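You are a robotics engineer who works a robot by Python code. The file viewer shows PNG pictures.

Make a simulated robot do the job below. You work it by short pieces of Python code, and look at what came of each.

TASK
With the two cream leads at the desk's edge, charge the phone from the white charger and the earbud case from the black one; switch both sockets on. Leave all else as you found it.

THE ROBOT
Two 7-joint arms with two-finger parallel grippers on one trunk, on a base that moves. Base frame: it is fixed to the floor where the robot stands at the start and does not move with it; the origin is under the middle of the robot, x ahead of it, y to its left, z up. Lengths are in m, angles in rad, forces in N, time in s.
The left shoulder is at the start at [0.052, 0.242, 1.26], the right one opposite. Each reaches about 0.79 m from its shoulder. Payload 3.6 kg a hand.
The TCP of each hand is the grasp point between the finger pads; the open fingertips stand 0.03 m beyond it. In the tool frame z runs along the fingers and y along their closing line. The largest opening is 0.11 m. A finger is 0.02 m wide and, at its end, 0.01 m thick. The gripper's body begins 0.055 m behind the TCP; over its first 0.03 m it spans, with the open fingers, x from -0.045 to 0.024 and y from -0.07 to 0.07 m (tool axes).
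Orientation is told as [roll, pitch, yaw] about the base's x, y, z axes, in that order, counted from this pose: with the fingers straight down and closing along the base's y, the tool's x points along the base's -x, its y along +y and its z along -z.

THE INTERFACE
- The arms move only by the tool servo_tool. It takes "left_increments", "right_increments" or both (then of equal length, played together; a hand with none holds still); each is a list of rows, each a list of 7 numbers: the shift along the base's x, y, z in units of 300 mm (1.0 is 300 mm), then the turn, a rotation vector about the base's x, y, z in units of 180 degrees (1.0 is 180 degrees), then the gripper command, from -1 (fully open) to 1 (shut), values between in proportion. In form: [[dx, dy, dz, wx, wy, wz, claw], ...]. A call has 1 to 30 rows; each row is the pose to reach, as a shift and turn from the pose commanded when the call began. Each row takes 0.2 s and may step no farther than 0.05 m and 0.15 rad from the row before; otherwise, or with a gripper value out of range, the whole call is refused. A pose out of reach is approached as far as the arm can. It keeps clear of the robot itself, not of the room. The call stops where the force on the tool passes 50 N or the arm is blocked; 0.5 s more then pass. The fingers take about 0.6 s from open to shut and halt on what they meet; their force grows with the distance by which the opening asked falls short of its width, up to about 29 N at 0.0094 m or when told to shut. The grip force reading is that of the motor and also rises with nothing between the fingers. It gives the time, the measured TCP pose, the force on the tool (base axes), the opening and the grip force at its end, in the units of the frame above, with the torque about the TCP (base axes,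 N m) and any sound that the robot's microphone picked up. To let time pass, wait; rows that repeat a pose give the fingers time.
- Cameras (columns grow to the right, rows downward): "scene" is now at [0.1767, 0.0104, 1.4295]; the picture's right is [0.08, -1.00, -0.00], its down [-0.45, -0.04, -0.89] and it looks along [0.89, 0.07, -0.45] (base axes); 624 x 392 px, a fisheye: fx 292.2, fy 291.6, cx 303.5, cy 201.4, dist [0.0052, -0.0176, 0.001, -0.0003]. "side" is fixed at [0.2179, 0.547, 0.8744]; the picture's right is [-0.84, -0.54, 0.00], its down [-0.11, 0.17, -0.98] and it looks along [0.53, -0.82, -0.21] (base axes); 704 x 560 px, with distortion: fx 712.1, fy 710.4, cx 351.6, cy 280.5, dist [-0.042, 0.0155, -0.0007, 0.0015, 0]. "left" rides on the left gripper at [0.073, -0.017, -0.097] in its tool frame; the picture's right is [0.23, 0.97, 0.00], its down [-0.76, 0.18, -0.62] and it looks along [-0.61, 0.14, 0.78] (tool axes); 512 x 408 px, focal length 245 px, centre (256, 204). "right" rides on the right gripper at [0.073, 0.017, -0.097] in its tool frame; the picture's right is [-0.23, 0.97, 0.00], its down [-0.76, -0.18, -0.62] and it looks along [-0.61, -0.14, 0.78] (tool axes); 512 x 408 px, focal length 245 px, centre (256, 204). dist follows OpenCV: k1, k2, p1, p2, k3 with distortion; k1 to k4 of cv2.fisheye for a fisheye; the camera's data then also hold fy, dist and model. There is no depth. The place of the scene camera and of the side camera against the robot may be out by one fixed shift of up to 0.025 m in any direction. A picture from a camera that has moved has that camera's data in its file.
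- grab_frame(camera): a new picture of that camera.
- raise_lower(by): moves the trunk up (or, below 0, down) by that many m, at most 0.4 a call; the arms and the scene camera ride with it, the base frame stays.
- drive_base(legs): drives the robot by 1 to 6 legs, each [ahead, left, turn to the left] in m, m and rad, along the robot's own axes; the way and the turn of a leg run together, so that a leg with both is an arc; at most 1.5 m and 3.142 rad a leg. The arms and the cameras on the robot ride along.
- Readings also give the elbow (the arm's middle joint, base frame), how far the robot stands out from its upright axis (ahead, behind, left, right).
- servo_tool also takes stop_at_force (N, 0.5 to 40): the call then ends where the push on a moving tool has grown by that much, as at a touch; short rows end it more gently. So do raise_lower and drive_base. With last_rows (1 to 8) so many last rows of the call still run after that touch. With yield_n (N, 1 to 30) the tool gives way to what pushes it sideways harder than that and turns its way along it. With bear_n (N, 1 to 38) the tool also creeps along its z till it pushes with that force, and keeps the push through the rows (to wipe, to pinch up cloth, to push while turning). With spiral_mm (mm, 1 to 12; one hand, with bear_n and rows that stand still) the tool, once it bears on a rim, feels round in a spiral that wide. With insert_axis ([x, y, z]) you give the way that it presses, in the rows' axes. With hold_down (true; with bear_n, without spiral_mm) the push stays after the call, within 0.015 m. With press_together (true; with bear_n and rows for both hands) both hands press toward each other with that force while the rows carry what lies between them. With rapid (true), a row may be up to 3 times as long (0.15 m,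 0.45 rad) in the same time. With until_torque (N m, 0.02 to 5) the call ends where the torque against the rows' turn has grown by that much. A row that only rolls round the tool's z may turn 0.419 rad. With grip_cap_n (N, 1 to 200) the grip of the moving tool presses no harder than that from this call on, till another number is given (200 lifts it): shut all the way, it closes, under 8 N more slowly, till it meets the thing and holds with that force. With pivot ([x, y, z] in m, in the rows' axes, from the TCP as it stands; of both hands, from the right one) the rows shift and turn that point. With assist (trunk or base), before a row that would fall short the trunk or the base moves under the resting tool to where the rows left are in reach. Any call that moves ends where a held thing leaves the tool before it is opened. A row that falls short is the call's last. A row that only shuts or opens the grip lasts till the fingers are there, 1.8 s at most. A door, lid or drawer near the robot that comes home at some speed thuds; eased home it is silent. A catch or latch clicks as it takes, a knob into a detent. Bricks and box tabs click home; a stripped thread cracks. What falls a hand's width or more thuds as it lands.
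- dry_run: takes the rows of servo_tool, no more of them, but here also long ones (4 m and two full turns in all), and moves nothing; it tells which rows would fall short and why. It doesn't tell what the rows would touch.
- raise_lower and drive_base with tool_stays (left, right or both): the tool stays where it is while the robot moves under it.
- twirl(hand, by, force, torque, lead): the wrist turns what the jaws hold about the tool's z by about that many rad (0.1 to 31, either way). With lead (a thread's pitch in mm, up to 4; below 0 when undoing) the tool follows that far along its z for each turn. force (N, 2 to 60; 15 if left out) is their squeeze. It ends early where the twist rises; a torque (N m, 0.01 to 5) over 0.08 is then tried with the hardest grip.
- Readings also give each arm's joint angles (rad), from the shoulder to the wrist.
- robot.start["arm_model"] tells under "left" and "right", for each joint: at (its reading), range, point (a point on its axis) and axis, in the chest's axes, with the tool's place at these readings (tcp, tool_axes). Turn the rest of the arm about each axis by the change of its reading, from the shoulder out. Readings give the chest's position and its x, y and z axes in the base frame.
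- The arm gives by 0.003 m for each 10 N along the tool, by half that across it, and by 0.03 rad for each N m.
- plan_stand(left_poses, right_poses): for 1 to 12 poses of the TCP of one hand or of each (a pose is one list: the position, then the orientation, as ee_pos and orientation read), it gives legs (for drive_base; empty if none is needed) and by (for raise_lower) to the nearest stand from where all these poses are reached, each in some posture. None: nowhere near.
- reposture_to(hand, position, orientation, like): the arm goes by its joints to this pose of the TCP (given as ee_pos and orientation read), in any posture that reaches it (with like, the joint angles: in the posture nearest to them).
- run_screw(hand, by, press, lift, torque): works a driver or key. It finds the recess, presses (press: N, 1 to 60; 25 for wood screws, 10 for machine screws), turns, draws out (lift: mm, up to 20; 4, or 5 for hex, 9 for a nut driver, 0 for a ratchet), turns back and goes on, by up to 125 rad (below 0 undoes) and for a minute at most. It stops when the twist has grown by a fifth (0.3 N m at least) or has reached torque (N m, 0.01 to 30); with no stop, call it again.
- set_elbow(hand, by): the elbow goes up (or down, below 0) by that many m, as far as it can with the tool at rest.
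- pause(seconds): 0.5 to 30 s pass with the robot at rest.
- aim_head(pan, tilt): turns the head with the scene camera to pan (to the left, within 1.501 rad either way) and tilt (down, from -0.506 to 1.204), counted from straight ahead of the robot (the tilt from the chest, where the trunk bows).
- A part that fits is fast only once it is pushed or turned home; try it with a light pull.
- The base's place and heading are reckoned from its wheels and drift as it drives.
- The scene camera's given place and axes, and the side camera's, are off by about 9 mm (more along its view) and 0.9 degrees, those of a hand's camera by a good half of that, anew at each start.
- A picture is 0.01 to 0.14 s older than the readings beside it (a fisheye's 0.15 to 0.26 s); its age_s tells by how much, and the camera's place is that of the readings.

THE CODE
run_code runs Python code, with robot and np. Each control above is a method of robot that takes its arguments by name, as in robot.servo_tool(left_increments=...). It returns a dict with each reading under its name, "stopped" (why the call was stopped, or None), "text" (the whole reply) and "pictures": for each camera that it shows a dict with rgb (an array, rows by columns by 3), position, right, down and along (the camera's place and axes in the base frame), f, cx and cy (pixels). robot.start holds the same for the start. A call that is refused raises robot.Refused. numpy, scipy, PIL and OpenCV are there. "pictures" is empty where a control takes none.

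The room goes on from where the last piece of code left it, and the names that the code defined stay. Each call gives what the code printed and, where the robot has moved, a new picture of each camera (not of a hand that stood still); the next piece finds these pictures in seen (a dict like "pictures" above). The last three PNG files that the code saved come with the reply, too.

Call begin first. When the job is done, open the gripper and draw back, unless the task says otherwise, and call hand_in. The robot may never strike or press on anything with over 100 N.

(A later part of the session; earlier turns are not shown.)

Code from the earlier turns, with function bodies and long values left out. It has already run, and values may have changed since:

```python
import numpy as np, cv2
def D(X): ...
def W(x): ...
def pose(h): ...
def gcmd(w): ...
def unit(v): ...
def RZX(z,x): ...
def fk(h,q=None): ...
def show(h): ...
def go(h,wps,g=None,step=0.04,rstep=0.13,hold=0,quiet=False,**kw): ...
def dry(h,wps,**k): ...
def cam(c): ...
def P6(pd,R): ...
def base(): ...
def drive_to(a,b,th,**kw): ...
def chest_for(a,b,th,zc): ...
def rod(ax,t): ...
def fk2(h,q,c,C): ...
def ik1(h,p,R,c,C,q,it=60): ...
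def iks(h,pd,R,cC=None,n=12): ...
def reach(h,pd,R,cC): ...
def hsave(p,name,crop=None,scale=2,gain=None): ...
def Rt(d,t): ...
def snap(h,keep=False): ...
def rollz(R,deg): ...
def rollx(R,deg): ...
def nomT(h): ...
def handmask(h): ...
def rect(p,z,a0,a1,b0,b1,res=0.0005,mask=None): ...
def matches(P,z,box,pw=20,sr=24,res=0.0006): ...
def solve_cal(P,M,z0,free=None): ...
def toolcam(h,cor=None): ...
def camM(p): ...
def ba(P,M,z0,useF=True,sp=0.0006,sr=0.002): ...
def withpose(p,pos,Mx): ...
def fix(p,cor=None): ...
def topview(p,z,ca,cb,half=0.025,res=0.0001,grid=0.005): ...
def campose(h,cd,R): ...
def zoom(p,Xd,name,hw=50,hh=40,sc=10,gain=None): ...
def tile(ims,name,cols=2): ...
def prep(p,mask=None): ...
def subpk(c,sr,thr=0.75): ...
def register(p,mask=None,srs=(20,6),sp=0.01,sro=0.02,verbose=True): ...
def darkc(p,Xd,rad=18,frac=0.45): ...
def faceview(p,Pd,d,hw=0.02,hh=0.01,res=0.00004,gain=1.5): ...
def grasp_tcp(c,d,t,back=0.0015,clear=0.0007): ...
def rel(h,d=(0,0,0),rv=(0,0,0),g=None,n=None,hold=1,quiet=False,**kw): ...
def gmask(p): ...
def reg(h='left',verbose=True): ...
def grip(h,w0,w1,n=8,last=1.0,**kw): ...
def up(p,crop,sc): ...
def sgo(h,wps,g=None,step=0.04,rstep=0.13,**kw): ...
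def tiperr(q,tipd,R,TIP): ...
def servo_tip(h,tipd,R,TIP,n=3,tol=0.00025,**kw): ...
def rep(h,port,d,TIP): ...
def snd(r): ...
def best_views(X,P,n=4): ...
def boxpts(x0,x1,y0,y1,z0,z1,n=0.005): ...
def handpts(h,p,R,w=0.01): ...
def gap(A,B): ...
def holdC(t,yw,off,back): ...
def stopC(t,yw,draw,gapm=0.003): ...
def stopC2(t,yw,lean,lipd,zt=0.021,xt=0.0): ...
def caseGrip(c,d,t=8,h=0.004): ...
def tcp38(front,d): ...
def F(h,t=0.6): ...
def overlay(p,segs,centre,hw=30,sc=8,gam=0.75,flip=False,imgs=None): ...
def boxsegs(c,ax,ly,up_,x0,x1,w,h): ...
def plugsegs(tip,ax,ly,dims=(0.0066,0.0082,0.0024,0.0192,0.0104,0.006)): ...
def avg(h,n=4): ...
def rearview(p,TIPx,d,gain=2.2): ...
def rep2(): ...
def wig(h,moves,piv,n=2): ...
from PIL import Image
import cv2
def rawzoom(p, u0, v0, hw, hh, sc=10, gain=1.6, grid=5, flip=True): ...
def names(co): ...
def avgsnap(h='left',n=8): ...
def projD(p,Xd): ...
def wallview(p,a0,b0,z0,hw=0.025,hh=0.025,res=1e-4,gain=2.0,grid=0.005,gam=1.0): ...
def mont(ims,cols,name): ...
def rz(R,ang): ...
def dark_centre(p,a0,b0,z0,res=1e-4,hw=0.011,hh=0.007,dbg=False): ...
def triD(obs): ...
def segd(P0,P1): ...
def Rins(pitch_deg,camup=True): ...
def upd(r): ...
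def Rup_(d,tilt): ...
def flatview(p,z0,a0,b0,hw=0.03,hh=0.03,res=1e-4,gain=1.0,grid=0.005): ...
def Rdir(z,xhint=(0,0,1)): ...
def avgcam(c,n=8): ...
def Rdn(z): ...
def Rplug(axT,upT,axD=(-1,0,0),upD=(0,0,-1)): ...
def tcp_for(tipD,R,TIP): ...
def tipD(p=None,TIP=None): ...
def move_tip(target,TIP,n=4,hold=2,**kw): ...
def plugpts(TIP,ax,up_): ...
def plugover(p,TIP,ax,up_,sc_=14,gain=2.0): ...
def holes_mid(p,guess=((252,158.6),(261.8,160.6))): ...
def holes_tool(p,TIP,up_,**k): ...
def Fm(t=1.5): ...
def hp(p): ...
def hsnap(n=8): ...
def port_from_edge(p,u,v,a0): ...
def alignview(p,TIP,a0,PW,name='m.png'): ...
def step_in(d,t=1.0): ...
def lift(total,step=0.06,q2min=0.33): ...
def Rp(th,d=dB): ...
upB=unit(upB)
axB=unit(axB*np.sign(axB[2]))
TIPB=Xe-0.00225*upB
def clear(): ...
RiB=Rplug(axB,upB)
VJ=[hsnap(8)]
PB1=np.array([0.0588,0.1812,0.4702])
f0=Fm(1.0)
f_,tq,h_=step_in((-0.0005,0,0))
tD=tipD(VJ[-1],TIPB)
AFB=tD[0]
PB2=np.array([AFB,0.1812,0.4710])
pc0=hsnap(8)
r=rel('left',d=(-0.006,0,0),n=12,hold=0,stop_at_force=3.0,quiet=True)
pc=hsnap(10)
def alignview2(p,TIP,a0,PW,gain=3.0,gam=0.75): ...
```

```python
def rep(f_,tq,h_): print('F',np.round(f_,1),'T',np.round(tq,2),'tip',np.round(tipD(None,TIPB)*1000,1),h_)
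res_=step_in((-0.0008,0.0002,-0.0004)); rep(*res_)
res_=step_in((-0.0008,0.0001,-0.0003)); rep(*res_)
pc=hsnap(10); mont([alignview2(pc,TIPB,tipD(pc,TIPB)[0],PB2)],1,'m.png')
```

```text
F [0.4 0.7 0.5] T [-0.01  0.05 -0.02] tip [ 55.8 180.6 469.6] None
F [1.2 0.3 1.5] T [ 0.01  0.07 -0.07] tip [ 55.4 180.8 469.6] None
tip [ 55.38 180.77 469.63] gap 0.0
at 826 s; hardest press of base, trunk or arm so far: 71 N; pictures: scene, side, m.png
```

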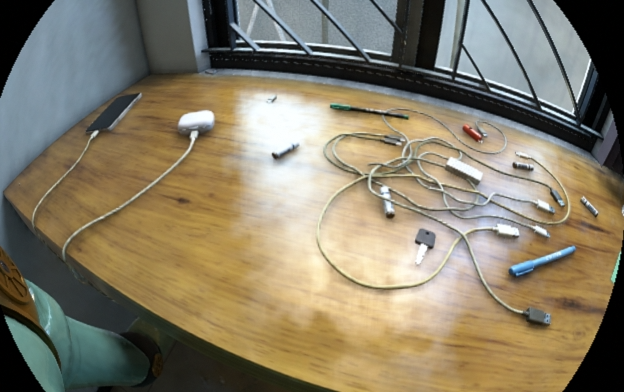

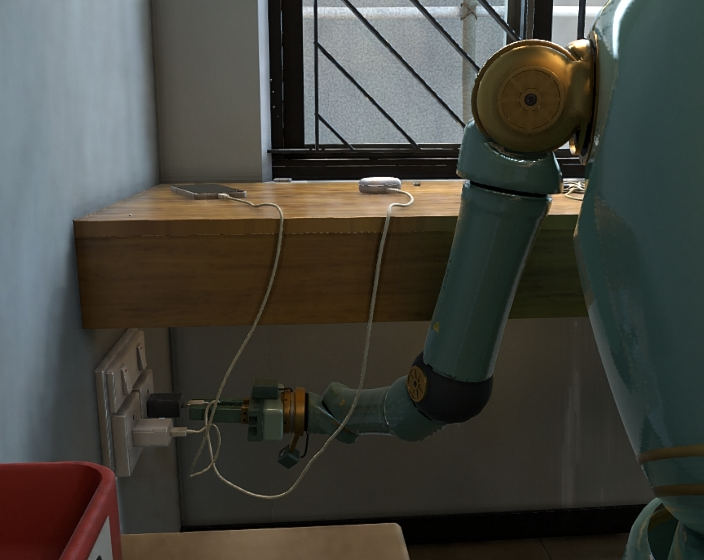

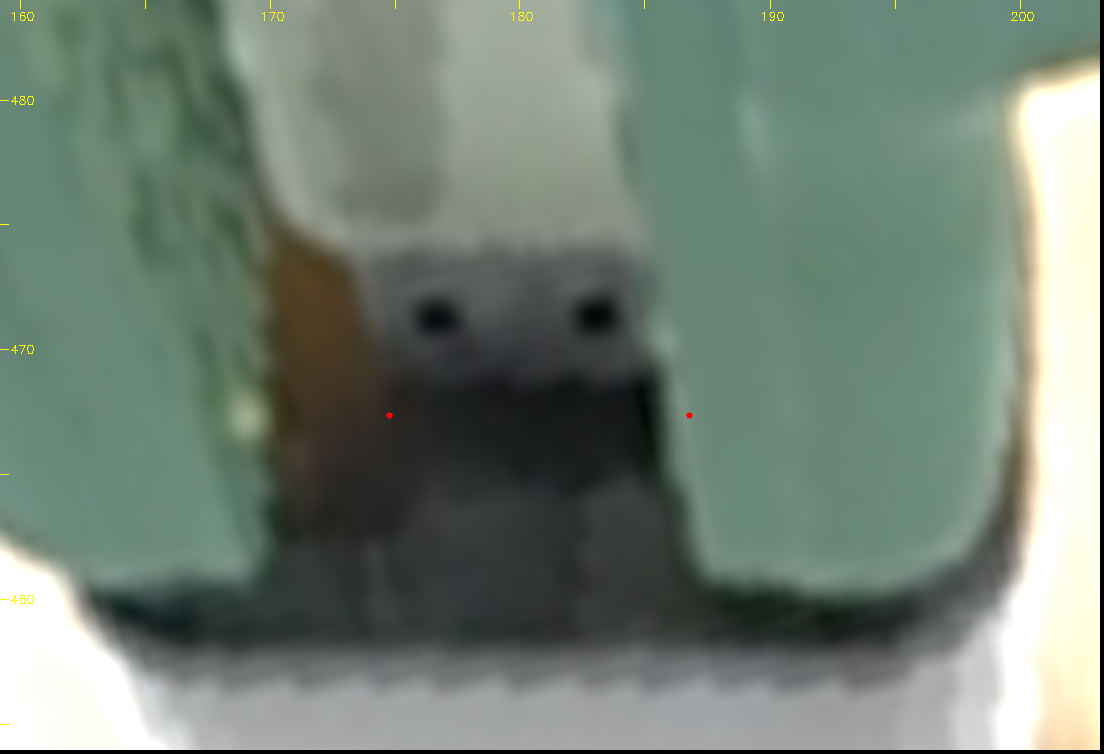

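```python
f_=np.array([1.2,0.3,1.5])
for i in range(18):
    d_=(-0.001,float(np.clip(f_[1]*0.00018,-0.0005,0.0005)),float(np.clip(f_[2]*0.00018,-0.0005,0.0005)))
    f_,tq,h_=step_in(d_); rep(f_,tq,h_)
    if f_[0]>15 or h_: break
    if i%4==3 and clear()<0.064: break
clear()
pc=hsnap(10); mont([alignview2(pc,TIPB,AFB-0.001,PB2)],1,'m.png')
```

```text
F [1.7 0.1 1.6] T [-0.02  0.13 -0.03] tip [ 55.7 181.5 470.2] None
F [ 2.9 -0.6 -0.1] T [0.   0.04 0.03] tip [ 56.  181.6 469.2] None
F [ 3.5  0.4 -0.6] T [ 0.    0.02 -0.05] tip [ 55.8 181.5 469.2] None
F [ 4.8  1.  -0.5] T [-0.03  0.03  0.01] tip [ 55.  181.8 469.8] None
   shoulder [ 0.453 -0.109  0.885] axis-to-apron: upper 0.072 fore 0.078
F [ 4.6  1.3 -0.5] T [-0.03  0.05 -0.04] tip [ 55.  181.8 469.8] None
F [5.1 0.4 0.3] T [-0.01  0.05 -0.01] tip [ 52.2 181.5 469.8] None
F [ 6.6 -0.2 -0. ] T [0.03 0.04 0.02] tip [ 51.9 181.5 469.7] None
F [ 7.6 -0.1  0.2] T [ 0.    0.1  -0.01] tip [ 52.8 181.8 469.2] None
   shoulder [ 0.453 -0.109  0.885] axis-to-apron: upper 0.072 fore 0.076
F [ 7.9 -0.   0.2] T [ 0.01  0.08 -0.02] tip [ 52.8 181.6 469.2] None
F [ 8.9 -0.1  0.4] T [0.02 0.08 0.01] tip [ 52.7 181.6 469.2] None
F [11.9 -0.9  0.4] T [-0.01  0.15  0.06] tip [ 51.8 181.1 469.6] None
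F [13.3 -1.   1.1] T [0.03 0.17 0.04] tip [ 51.4 181.3 469.7] None
   shoulder [ 0.453 -0.109  0.885] axis-to-apron: upper 0.072 fore 0.075
F [10.2 -0.3 -0.2] T [-0.03  0.11  0.  ] tip [ 48.1 181.8 470.4] None
F [10.1  0.6  0.6] T [0.02 0.15 0.01] tip [ 47.8 181.1 470. ] snap
   shoulder [ 0.453 -0.109  0.885] axis-to-apron: upper 0.070 fore 0.074
tip [ 47.84 181.14 470.02] gap -9.76
at 850 s; hardest press of base, trunk or arm so far: 71 N; pictures: scene, left, side, m.png
```

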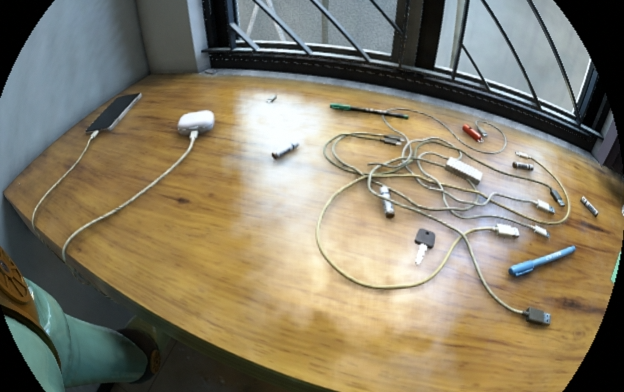

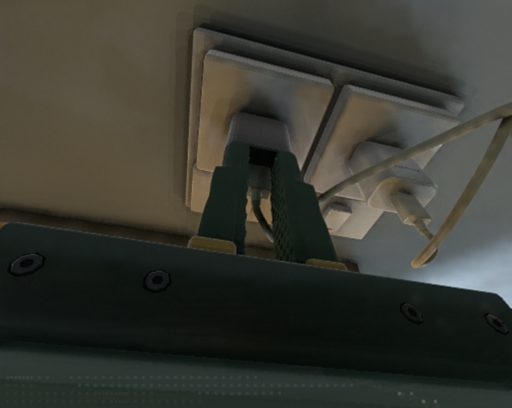

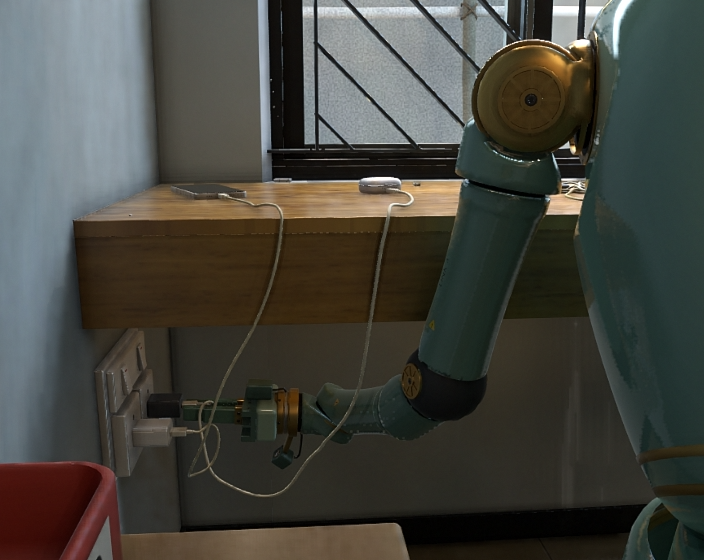

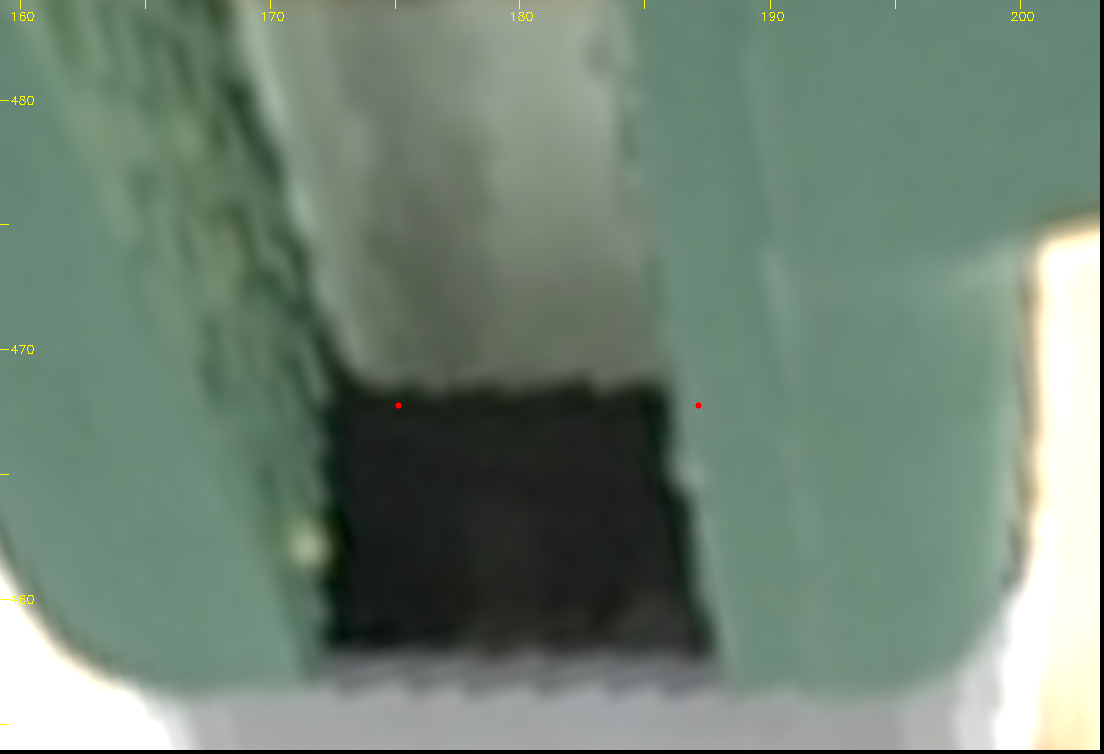

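```python
for i in range(3):
    f_,tq,h_=step_in((-0.001,0,0)); rep(f_,tq,h_)
    if f_[0]>13.5: break
for i in range(14):
    d_=(0.0015 if f_[0]>3 else 0.0007,float(np.clip(f_[1]*0.00018,-0.0005,0.0005)),float(np.clip(f_[2]*0.00018,-0.0005,0.0005)))
    f_,tq,h_=step_in(d_); rep(f_,tq,h_)
    if f_[0]<-1.5: break
f_,tq,h_=step_in((-0.003,0,0)); rep(f_,tq,h_)
r=grip('left',0.012,0.024,n=6,last=None); print(Fm(1.0))
r=rel('left',d=(0.03,0,-0.002),n=8,hold=1,stop_at_force=4); print(r['stopped']); clear()
pcs=[hsnap(4)]
r=rel('left',d=(0.045,0,-0.008),n=10,hold=1,stop_at_force=4); print(r['stopped']); clear()
pcs.append(hsnap(4))
mont([rawzoom(p_,300,150,150,140,sc=3,gain=2,grid=20) for p_ in pcs],2,'m.png')
```

```text
F [9.9 0.6 0.3] T [-0.02  0.1  -0.03] tip [ 47.  182.7 468.3] None
F [11.3  0.2  0.2] T [0.01 0.11 0.  ] tip [ 46.8 182.8 468.6] None
F [13.6  0.7  0.1] T [-0.    0.16 -0.02] tip [ 46.7 182.6 468.5] None
F [11.1  0.5 -0.3] T [0.   0.1  0.03] tip [ 46.  180.5 469.7] None
F [ 7.  -0.4  0.3] T [-0.    0.06  0.04] tip [ 46.  180.5 469.6] None
F [ 3.7  1.1 -0. ] T [-0.    0.06 -0.03] tip [ 46.  180.4 469.6] None
F [ 2.3  0.5 -1.2] T [0.   0.   0.04] tip [ 46.  180.5 469.9] None
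F [-1.   2.3  0.5] T [-0.02  0.02 -0.05] tip [ 46.  180.4 469.5] None
F [-2.6 -1.  -0.6] T [ 0.02 -0.04  0.03] tip [ 46.  180.5 469.7] None
F [ 2.8 -2.  -0.1] T [0.04 0.02 0.08] tip [ 46.1 180.5 469.4] None
left D [0.0916 0.1818 0.4624] z [-0.9986 -0.0028  0.0536] x [-0.0536 -0.0038 -0.9986] w 0.024 gf 0.0 F [-0.6401 -0.0177  0.4   ] elbow [ 0.3911 -0.0535  0.5858] wrist [0.2812 0.1821 0.4511] q [0.586, 0.185, 0.613, 1.04, 1.073, 1.424, -1.557]
[ 0.1362  0.0475 -0.29  ]
left D [0.1195 0.1819 0.4597] z [-0.9984 -0.0038  0.0557] x [-0.0557 -0.0036 -0.9984] w 0.0243 gf 0.0 F [ 0.2624  0.6791 -0.2   ] elbow [ 0.4086 -0.0567  0.581 ] wrist [0.3104 0.1821 0.4496] q [0.581, 0.12, 0.602, 1.096, 1.026, 1.466, -1.59]
None
   shoulder [ 0.453 -0.109  0.885] axis-to-apron: upper 0.074 fore 0.079
left D [0.1649 0.1818 0.4529] z [-0.9984 -0.0038  0.0557] x [-0.0557 -0.0036 -0.9984] w 0.0243 gf 0.1 F [-0.4184  0.4415  0.    ] elbow [ 0.435  -0.0616  0.5755] wrist [0.3556 0.1827 0.4417] q [0.59, 0.033, 0.576, 1.121, 0.937, 1.539, -1.611]
None
   shoulder [ 0.453 -0.109  0.885] axis-to-apron: upper 0.079 fore 0.086
at 875 s; hardest press of base, trunk or arm so far: 71 N; pictures: scene, left, side, m.png
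```

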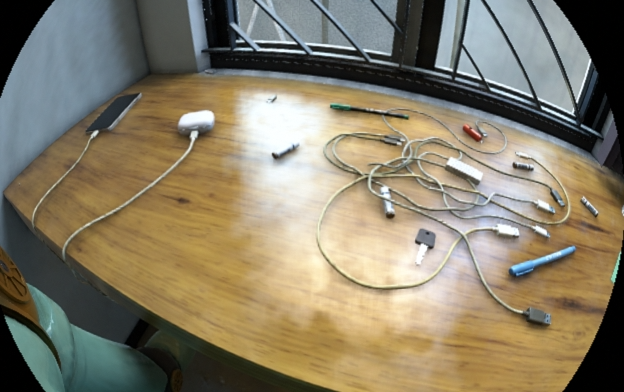

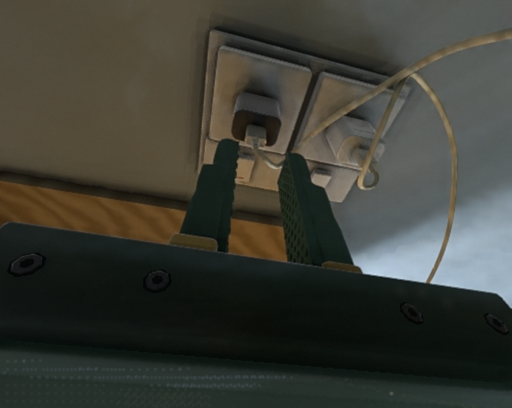

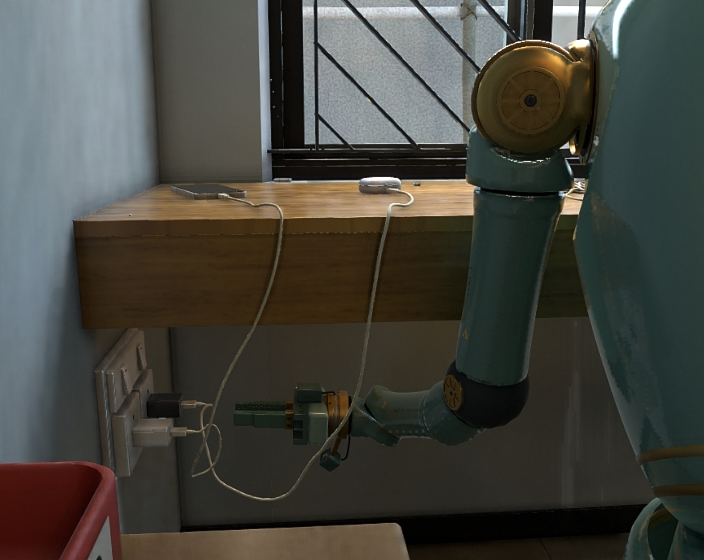

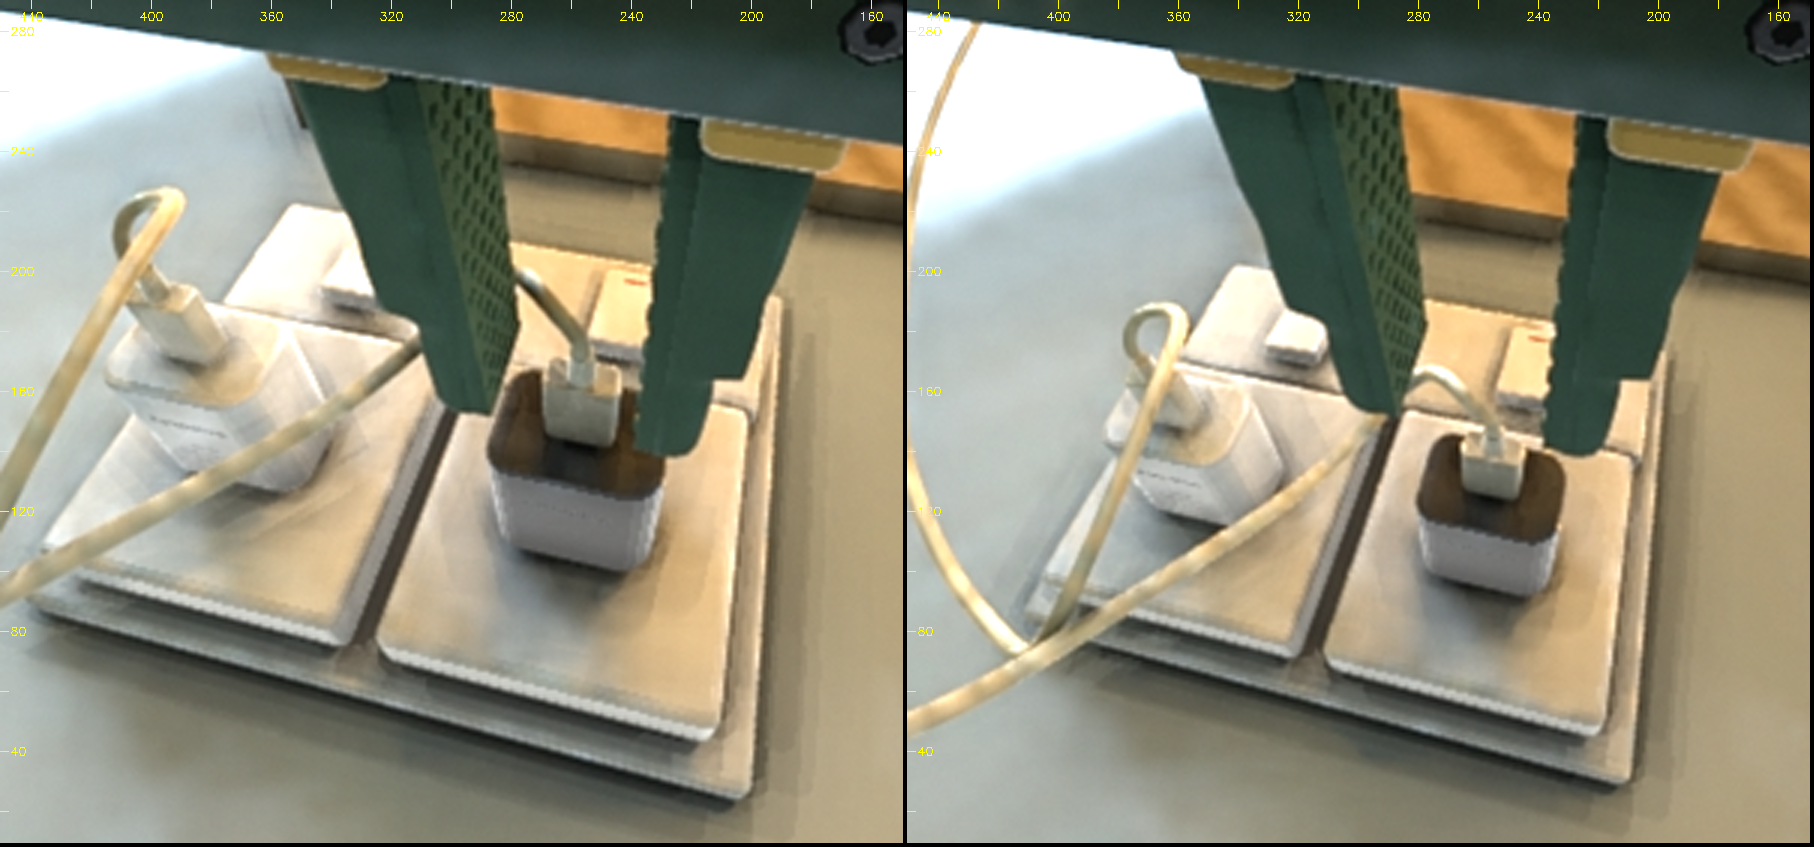

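```python
Pq=W([0.175,0.178,0.455]); Rq=Rdn([-1,0.03,0.0])
r=sgo('left',[(Pq,Rq)],g=1.0,hold=2); clear()
for a_ in (0.8,1.6,2.4,np.pi):
    r=sgo('left',[(Pq,rz(Rq,-a_))],quiet=True,rstep=0.12)
    if clear()<0.068: break
show('left')
```

```text
left D [0.1753 0.1782 0.4528] z [-0.9995  0.0331 -0.0007] x [ 0.0007  0.0004 -1.    ] w 0.0 gf 21.0 F [-0.0408 -0.2199 -0.1   ] elbow [ 0.4501 -0.0781  0.5747] wrist [0.3658 0.1721 0.4535] q [0.543, -0.014, 0.576, 1.241, 1.012, 1.466, -1.648]
   shoulder [ 0.453 -0.109  0.885] axis-to-apron: upper 0.093 fore 0.092
   shoulder [ 0.453 -0.109  0.885] axis-to-apron: upper 0.099 fore 0.097
   shoulder [ 0.453 -0.109  0.885] axis-to-apron: upper 0.105 fore 0.096
   shoulder [ 0.453 -0.109  0.885] axis-to-apron: upper 0.101 fore 0.094
   shoulder [ 0.452 -0.109  0.885] axis-to-apron: upper 0.099 fore 0.089
left D [0.1753 0.1788 0.4538] z [-0.9993  0.0367 -0.0022] x [-0.0021  0.0032  1.    ] w 0.0 gf 21.3 F [ 0.2996 -0.1011 -0.6   ] elbow [ 0.3747 -0.0863  0.5832] wrist [0.3653 0.1701 0.4541] q [0.435, 0.237, 0.183, 1.251, 1.239, 1.845, 1.344]
at 883 s; hardest press of base, trunk or arm so far: 71 N; pictures: scene, left, side
```

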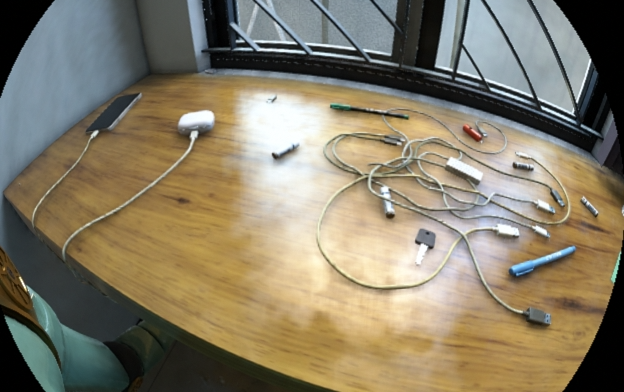

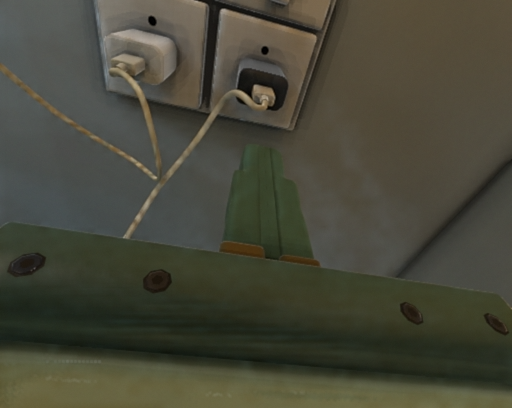

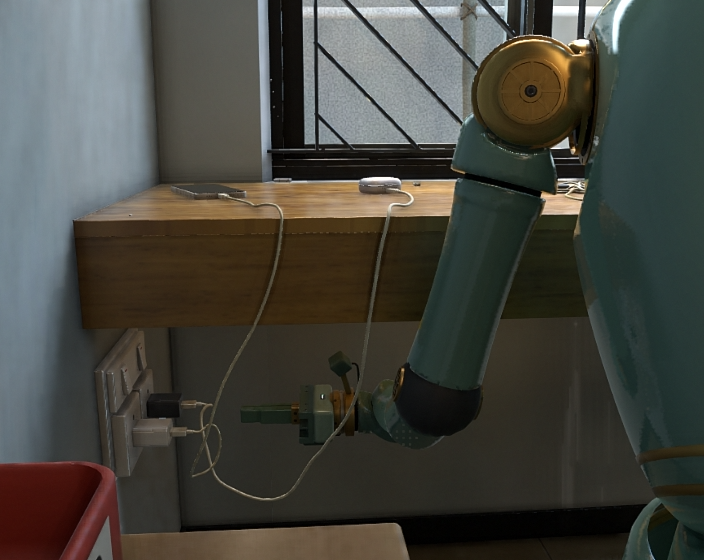

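```python
dW=unit(np.array([-0.955,-0.295,0])); RkW=Rdir(dW)
KW=np.array([0.010,0.0835,0.530])
def tcpK(K,d,gap): return K-d*(0.0295+gap)
tgt=tcpK(KW,dW,0.10); cur=D(pose('left')[0]); print(tgt)
for t_ in (0.35,0.7,1.0):
    r=sgo('left',[(W(cur+(tgt-cur)*t_),Rdir(np.array([-1,0.03,0])*(1-t_)+dW*t_))],step=0.012,rstep=0.06,quiet=True)
    c_=clear()
    if c_<0.075:
        r=robot.set_elbow(hand='left',by=-0.015); upd(r); c_=clear()
    if c_<0.068: break
show('left')
pk=hsnap(8)
mont([wallview(pk,0.008,0.133,0.52,hw=0.11,hh=0.07,res=2e-4,gain=1.6,grid=0.01)],1,'m.png')
```

```text
[0.1337 0.1217 0.53  ]
   shoulder [ 0.452 -0.109  0.885] axis-to-apron: upper 0.108 fore 0.086
   shoulder [ 0.453 -0.109  0.885] axis-to-apron: upper 0.112 fore 0.081
   shoulder [ 0.453 -0.109  0.885] axis-to-apron: upper 0.111 fore 0.073
   shoulder [ 0.453 -0.109  0.885] axis-to-apron: upper 0.109 fore 0.075
left D [0.1328 0.1216 0.53  ] z [-0.9561 -0.2931  0.0007] x [ 0.0008 -0.0002  1.    ] w 0.0 gf 20.7 F [ 0.4379 -0.5816 -0.2   ] elbow [ 0.3885 -0.0982  0.5768] wrist [0.3151 0.1771 0.5305] q [0.428, 0.159, 0.492, 1.52, 1.107, 1.986, 0.983]
at 886 s; hardest press of base, trunk or arm so far: 71 N; pictures: scene, left, side, m.png
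```

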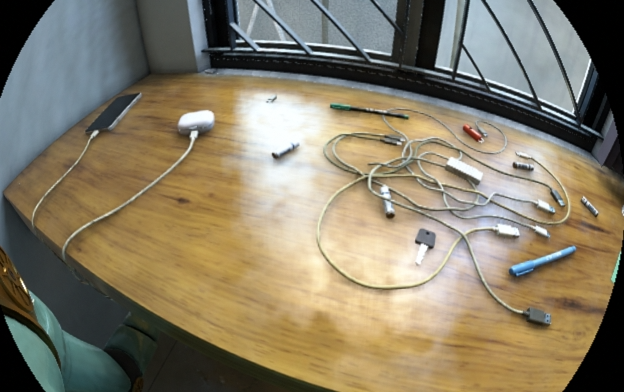

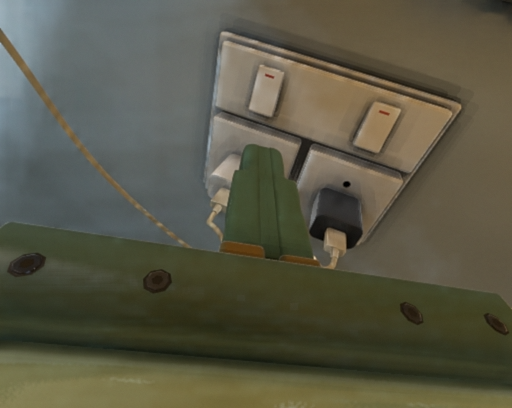

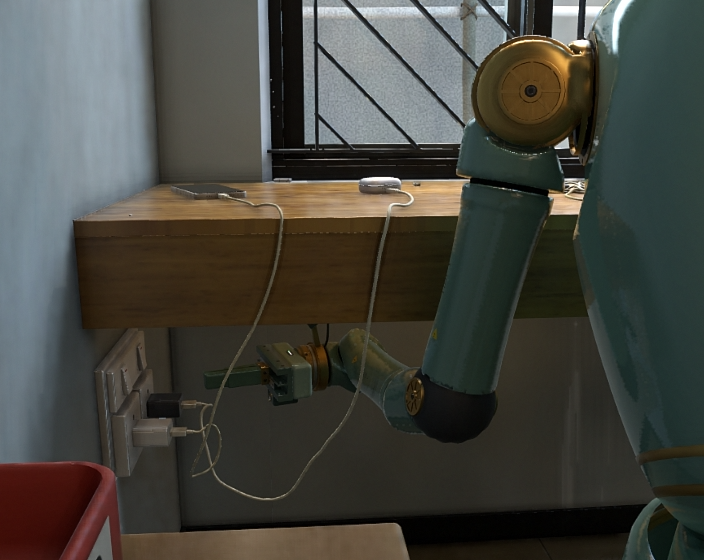

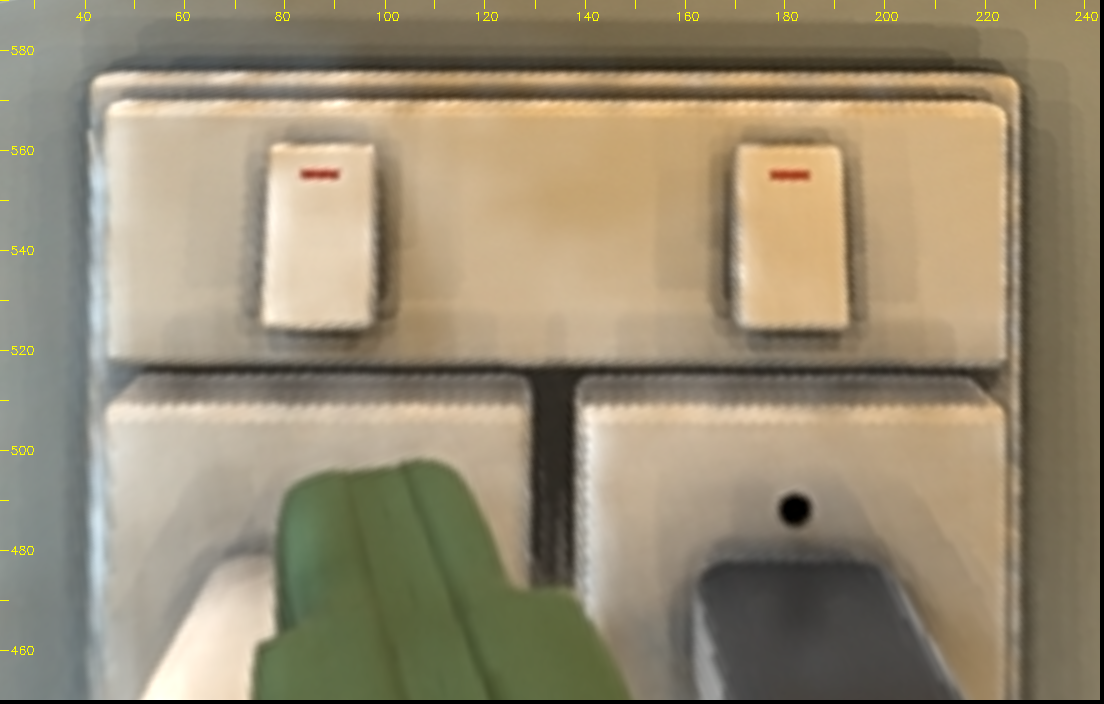

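```python
KW=np.array([0.010,0.0835,0.529])
ok=True
for gap_ in (0.07,0.04,0.014):
    r=sgo('left',[(W(tcpK(KW,dW,gap_)),RkW)],step=0.012,quiet=True,stop_at_force=4)
    c_=clear()
    if c_<0.072:
        r=robot.set_elbow(hand='left',by=-0.015); upd(r); c_=clear()
    if c_<0.066 or r['stopped']: ok=False; break
show('left'); print(Fm(1.0))
pk=hsnap(6); sk0=avgcam('side',6); sc0=avgcam('scene',6)
mont([wallview(pk,0.008,0.133,0.53,hw=0.11,hh=0.06,res=2e-4,gain=1.6,grid=0.01)],1,'m.png')
Image.fromarray(rawzoom(sk0,190,390,110,85,sc=5,gain=2.0,grid=10,flip=False)).save('d.png')
```

```text
shoulder [ 0.453 -0.109  0.885] axis-to-apron: upper 0.115 fore 0.073
   shoulder [ 0.453 -0.109  0.885] axis-to-apron: upper 0.118 fore 0.073
   shoulder [ 0.453 -0.109  0.885] axis-to-apron: upper 0.118 fore 0.066
   shoulder [ 0.453 -0.109  0.885] axis-to-apron: upper 0.110 fore 0.070
left D [0.0504 0.0961 0.5306] z [-0.9531 -0.3027 -0.0057] x [-0.0051 -0.0028  1.    ] w 0.0 gf 20.7 F [0.7606 0.1773 0.4   ] elbow [ 0.3612 -0.0991  0.5864] wrist [0.2326 0.1526 0.5311] q [0.415, 0.222, 0.693, 1.426, 1.29, 1.702, 1.141]
[-0.2649 -0.251   0.04  ]
at 893 s; hardest press of base, trunk or arm so far: 71 N; pictures: scene, left, side, m.png, d.png
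```

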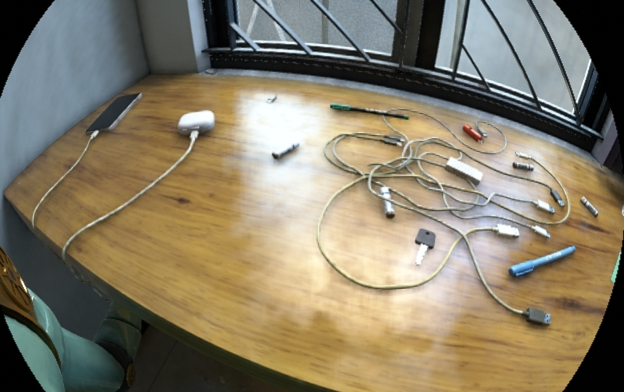

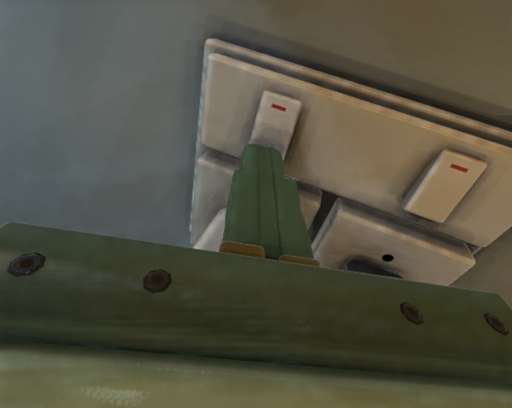

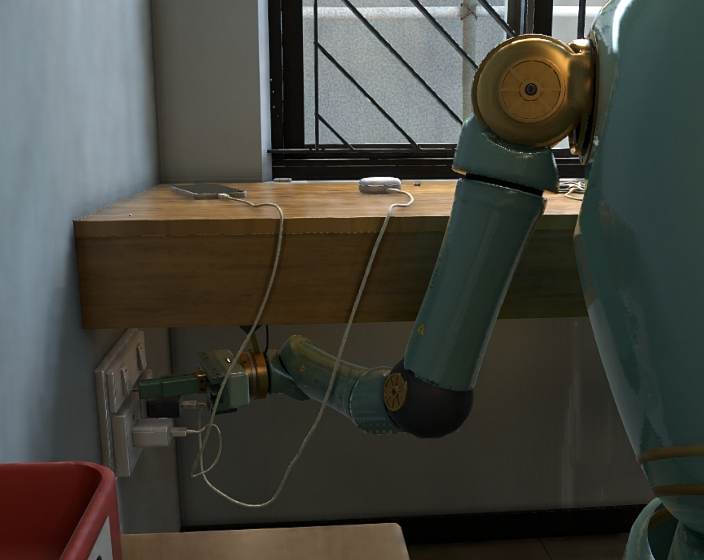

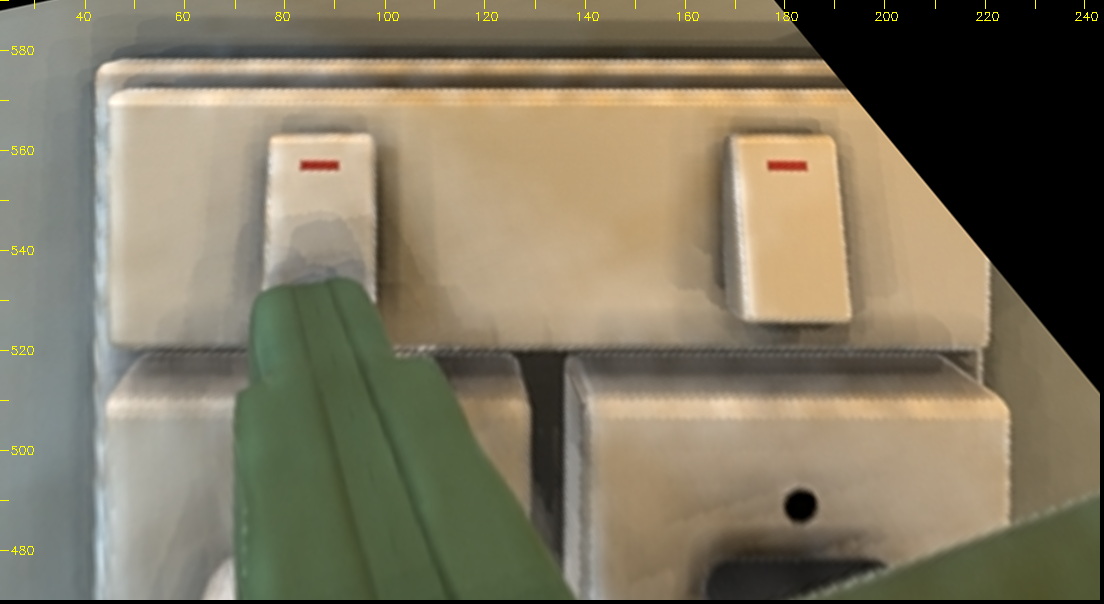

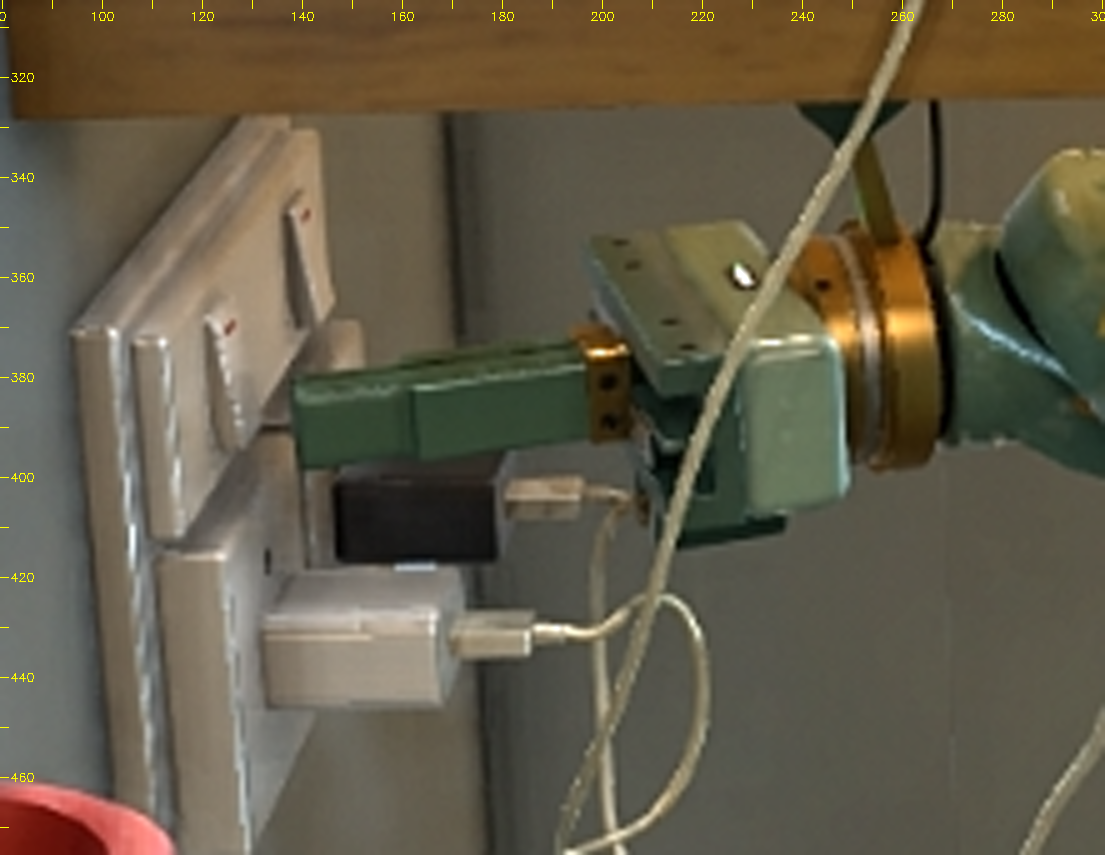

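```python
r=rel('left',d=(-0.014,-0.001,-0.0005),n=14,hold=0,stop_at_force=2.0,quiet=True); print(r['stopped'],r.get('heard')); clear()
h_=r.get('heard')
for i in range(10):
    if h_: break
    f_,tq,h_=step_in((-0.001,0,0),t=0.6); print(i,np.round(f_,1),np.round(D(pose('left')[0])*1000,1),h_)
    if f_[0]>10: break
r=rel('left',d=(0.02,0.006,0),n=4,hold=1); print(r.get('heard')); clear()
pk=hsnap(6); sk1=avgcam('side',6); sc1=avgcam('scene',6)
Image.fromarray(rawzoom(sk1,150,380,60,60,sc=8,gain=2.0,grid=10,flip=False)).save('d.png')
mont([rawzoom(p_,150,125,80,45,sc=6,gain=1.0,grid=20,flip=False) for p_ in (sc0,sc1)],1,'m.png')
```

```text
STOPPED stopped in row 10 (left hand): the force on the tool changed by as much as was asked; the commanded pose now lies on the row's line, as far along as the tool got
stopped in row 10 (left hand): the force on the tool changed by as much as was asked; the commanded pose now lies on the row's line, as far along as the tool got None
   shoulder [ 0.452 -0.109  0.885] axis-to-apron: upper 0.108 fore 0.070
0 [ 1.5 -0.1 -0.8] [ 43.5  96.6 528.9] None
1 [ 0.1  0.4 -0. ] [ 42.2  95.9 531. ] None
2 [-0.3 -0.1  0.1] [ 41.7  97.2 528.4] click
left D [0.0604 0.1036 0.53  ] z [-0.9528 -0.3036 -0.0048] x [-0.0046 -0.0014  1.    ] w 0.0 gf 21.3 F [-0.1809 -0.2394  0.    ] elbow [ 0.3726 -0.0932  0.5848] wrist [0.2427 0.1595 0.5301] q [0.436, 0.206, 0.681, 1.426, 1.258, 1.717, 1.131]
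None
   shoulder [ 0.452 -0.109  0.885] axis-to-apron: upper 0.105 fore 0.070
at 901 s; hardest press of base, trunk or arm so far: 71 N; pictures: scene, left, side, d.png, m.png
```

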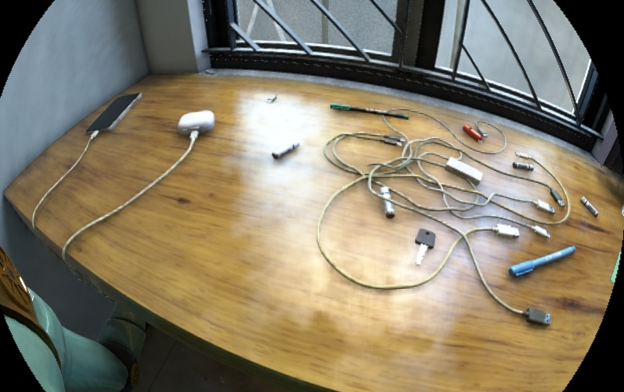

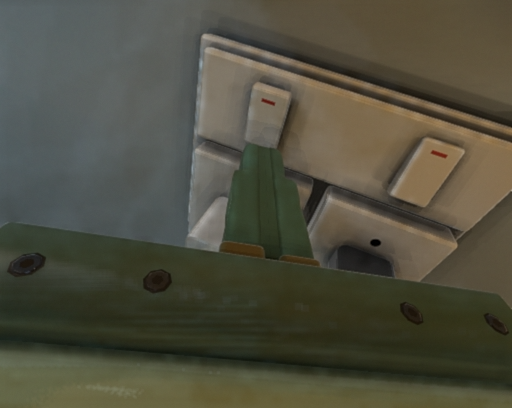

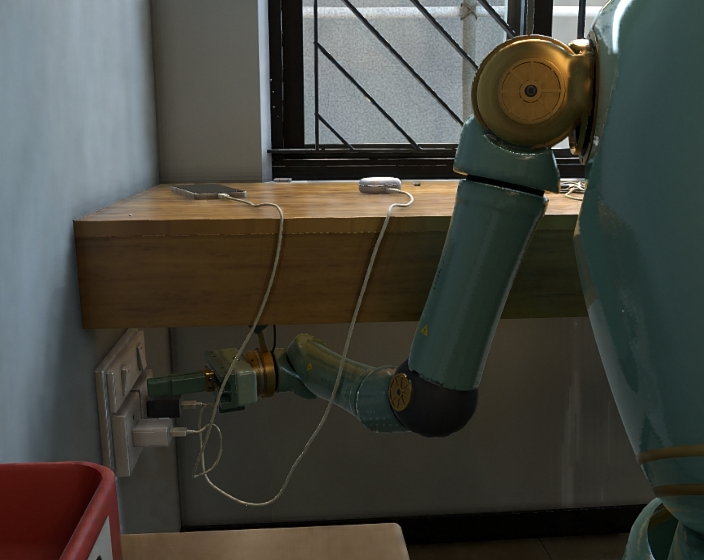

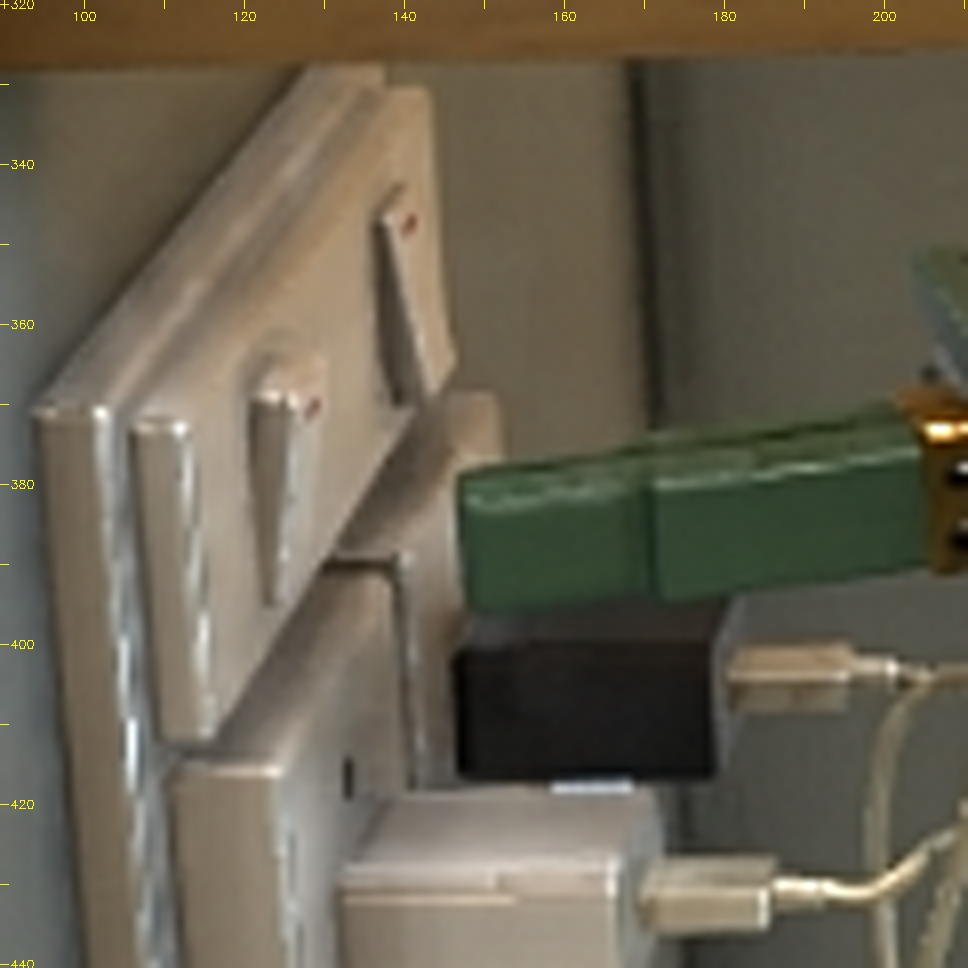

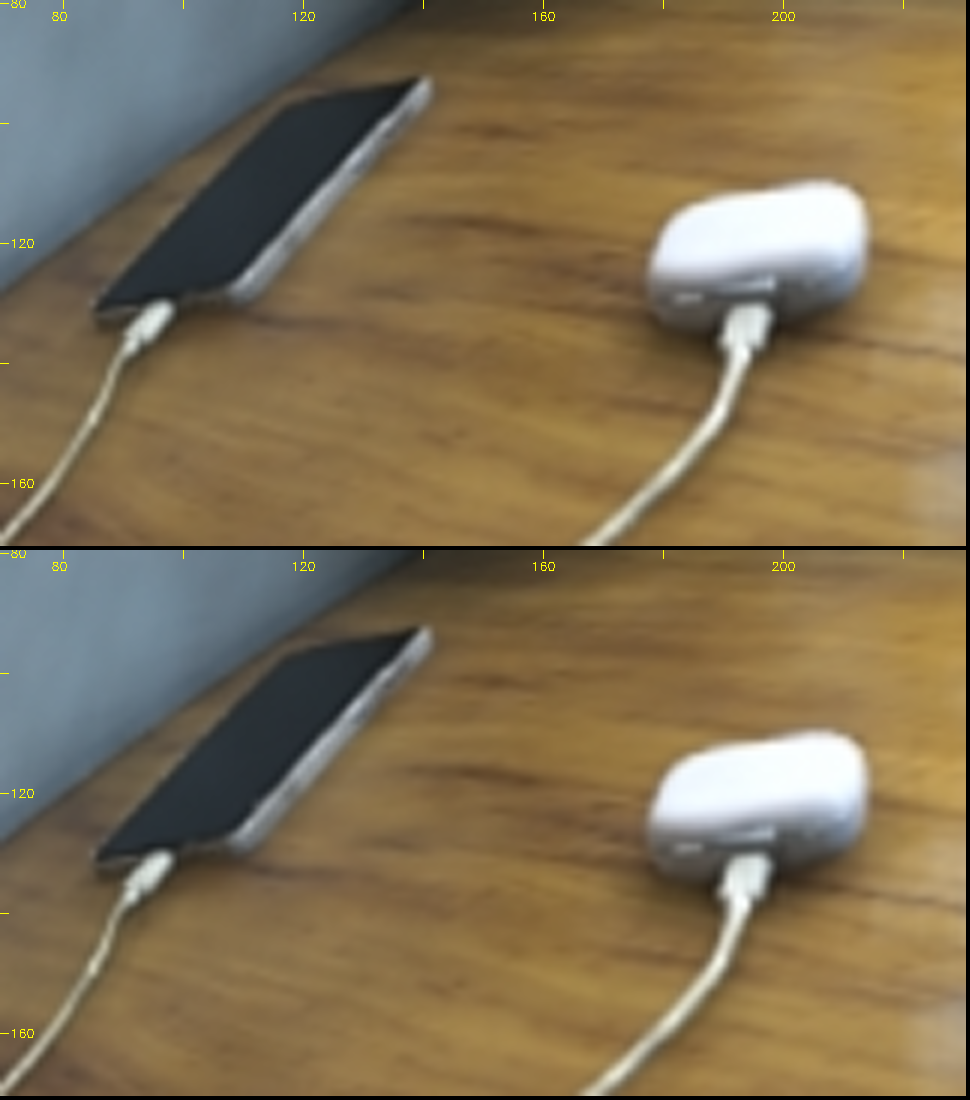

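```python
dK=unit(np.array([-0.975,0.22,0])); KB=np.array([0.010,0.1835,0.5295])
cur=D(pose('left')[0]); tgt=tcpK(KB,dK,0.018); ok=True
for t_ in (0.33,0.66,1.0):
    r=sgo('left',[(W(cur+(tgt-cur)*t_),Rdir(dW*(1-t_)+dK*t_))],step=0.012,rstep=0.06,quiet=True,stop_at_force=4)
    c_=clear()
    if c_<0.069:
        r=robot.set_elbow(hand='left',by=-0.015); upd(r); c_=clear()
    if c_<0.065 or r['stopped']: ok=False; break
show('left')
pk=hsnap(6)
mont([wallview(pk,0.008,0.133,0.53,hw=0.11,hh=0.06,res=2e-4,gain=1.6,grid=0.01)],1,'m.png')
```

```text
shoulder [ 0.453 -0.109  0.885] axis-to-apron: upper 0.120 fore 0.073
   shoulder [ 0.452 -0.109  0.885] axis-to-apron: upper 0.126 fore 0.071
   shoulder [ 0.452 -0.109  0.885] axis-to-apron: upper 0.130 fore 0.071
left D [0.057  0.1738 0.5298] z [-0.976   0.2177 -0.0006] x [-0.0007 -0.0003  1.    ] w 0.0 gf 21.0 F [-0.1986  0.4007  0.    ] elbow [ 0.3233 -0.1389  0.5989] wrist [0.2444 0.1307 0.5301] q [0.234, 0.337, 0.499, 1.515, 1.566, 1.311, 1.375]
at 905 s; hardest press of base, trunk or arm so far: 71 N; pictures: scene, left, side, m.png
```

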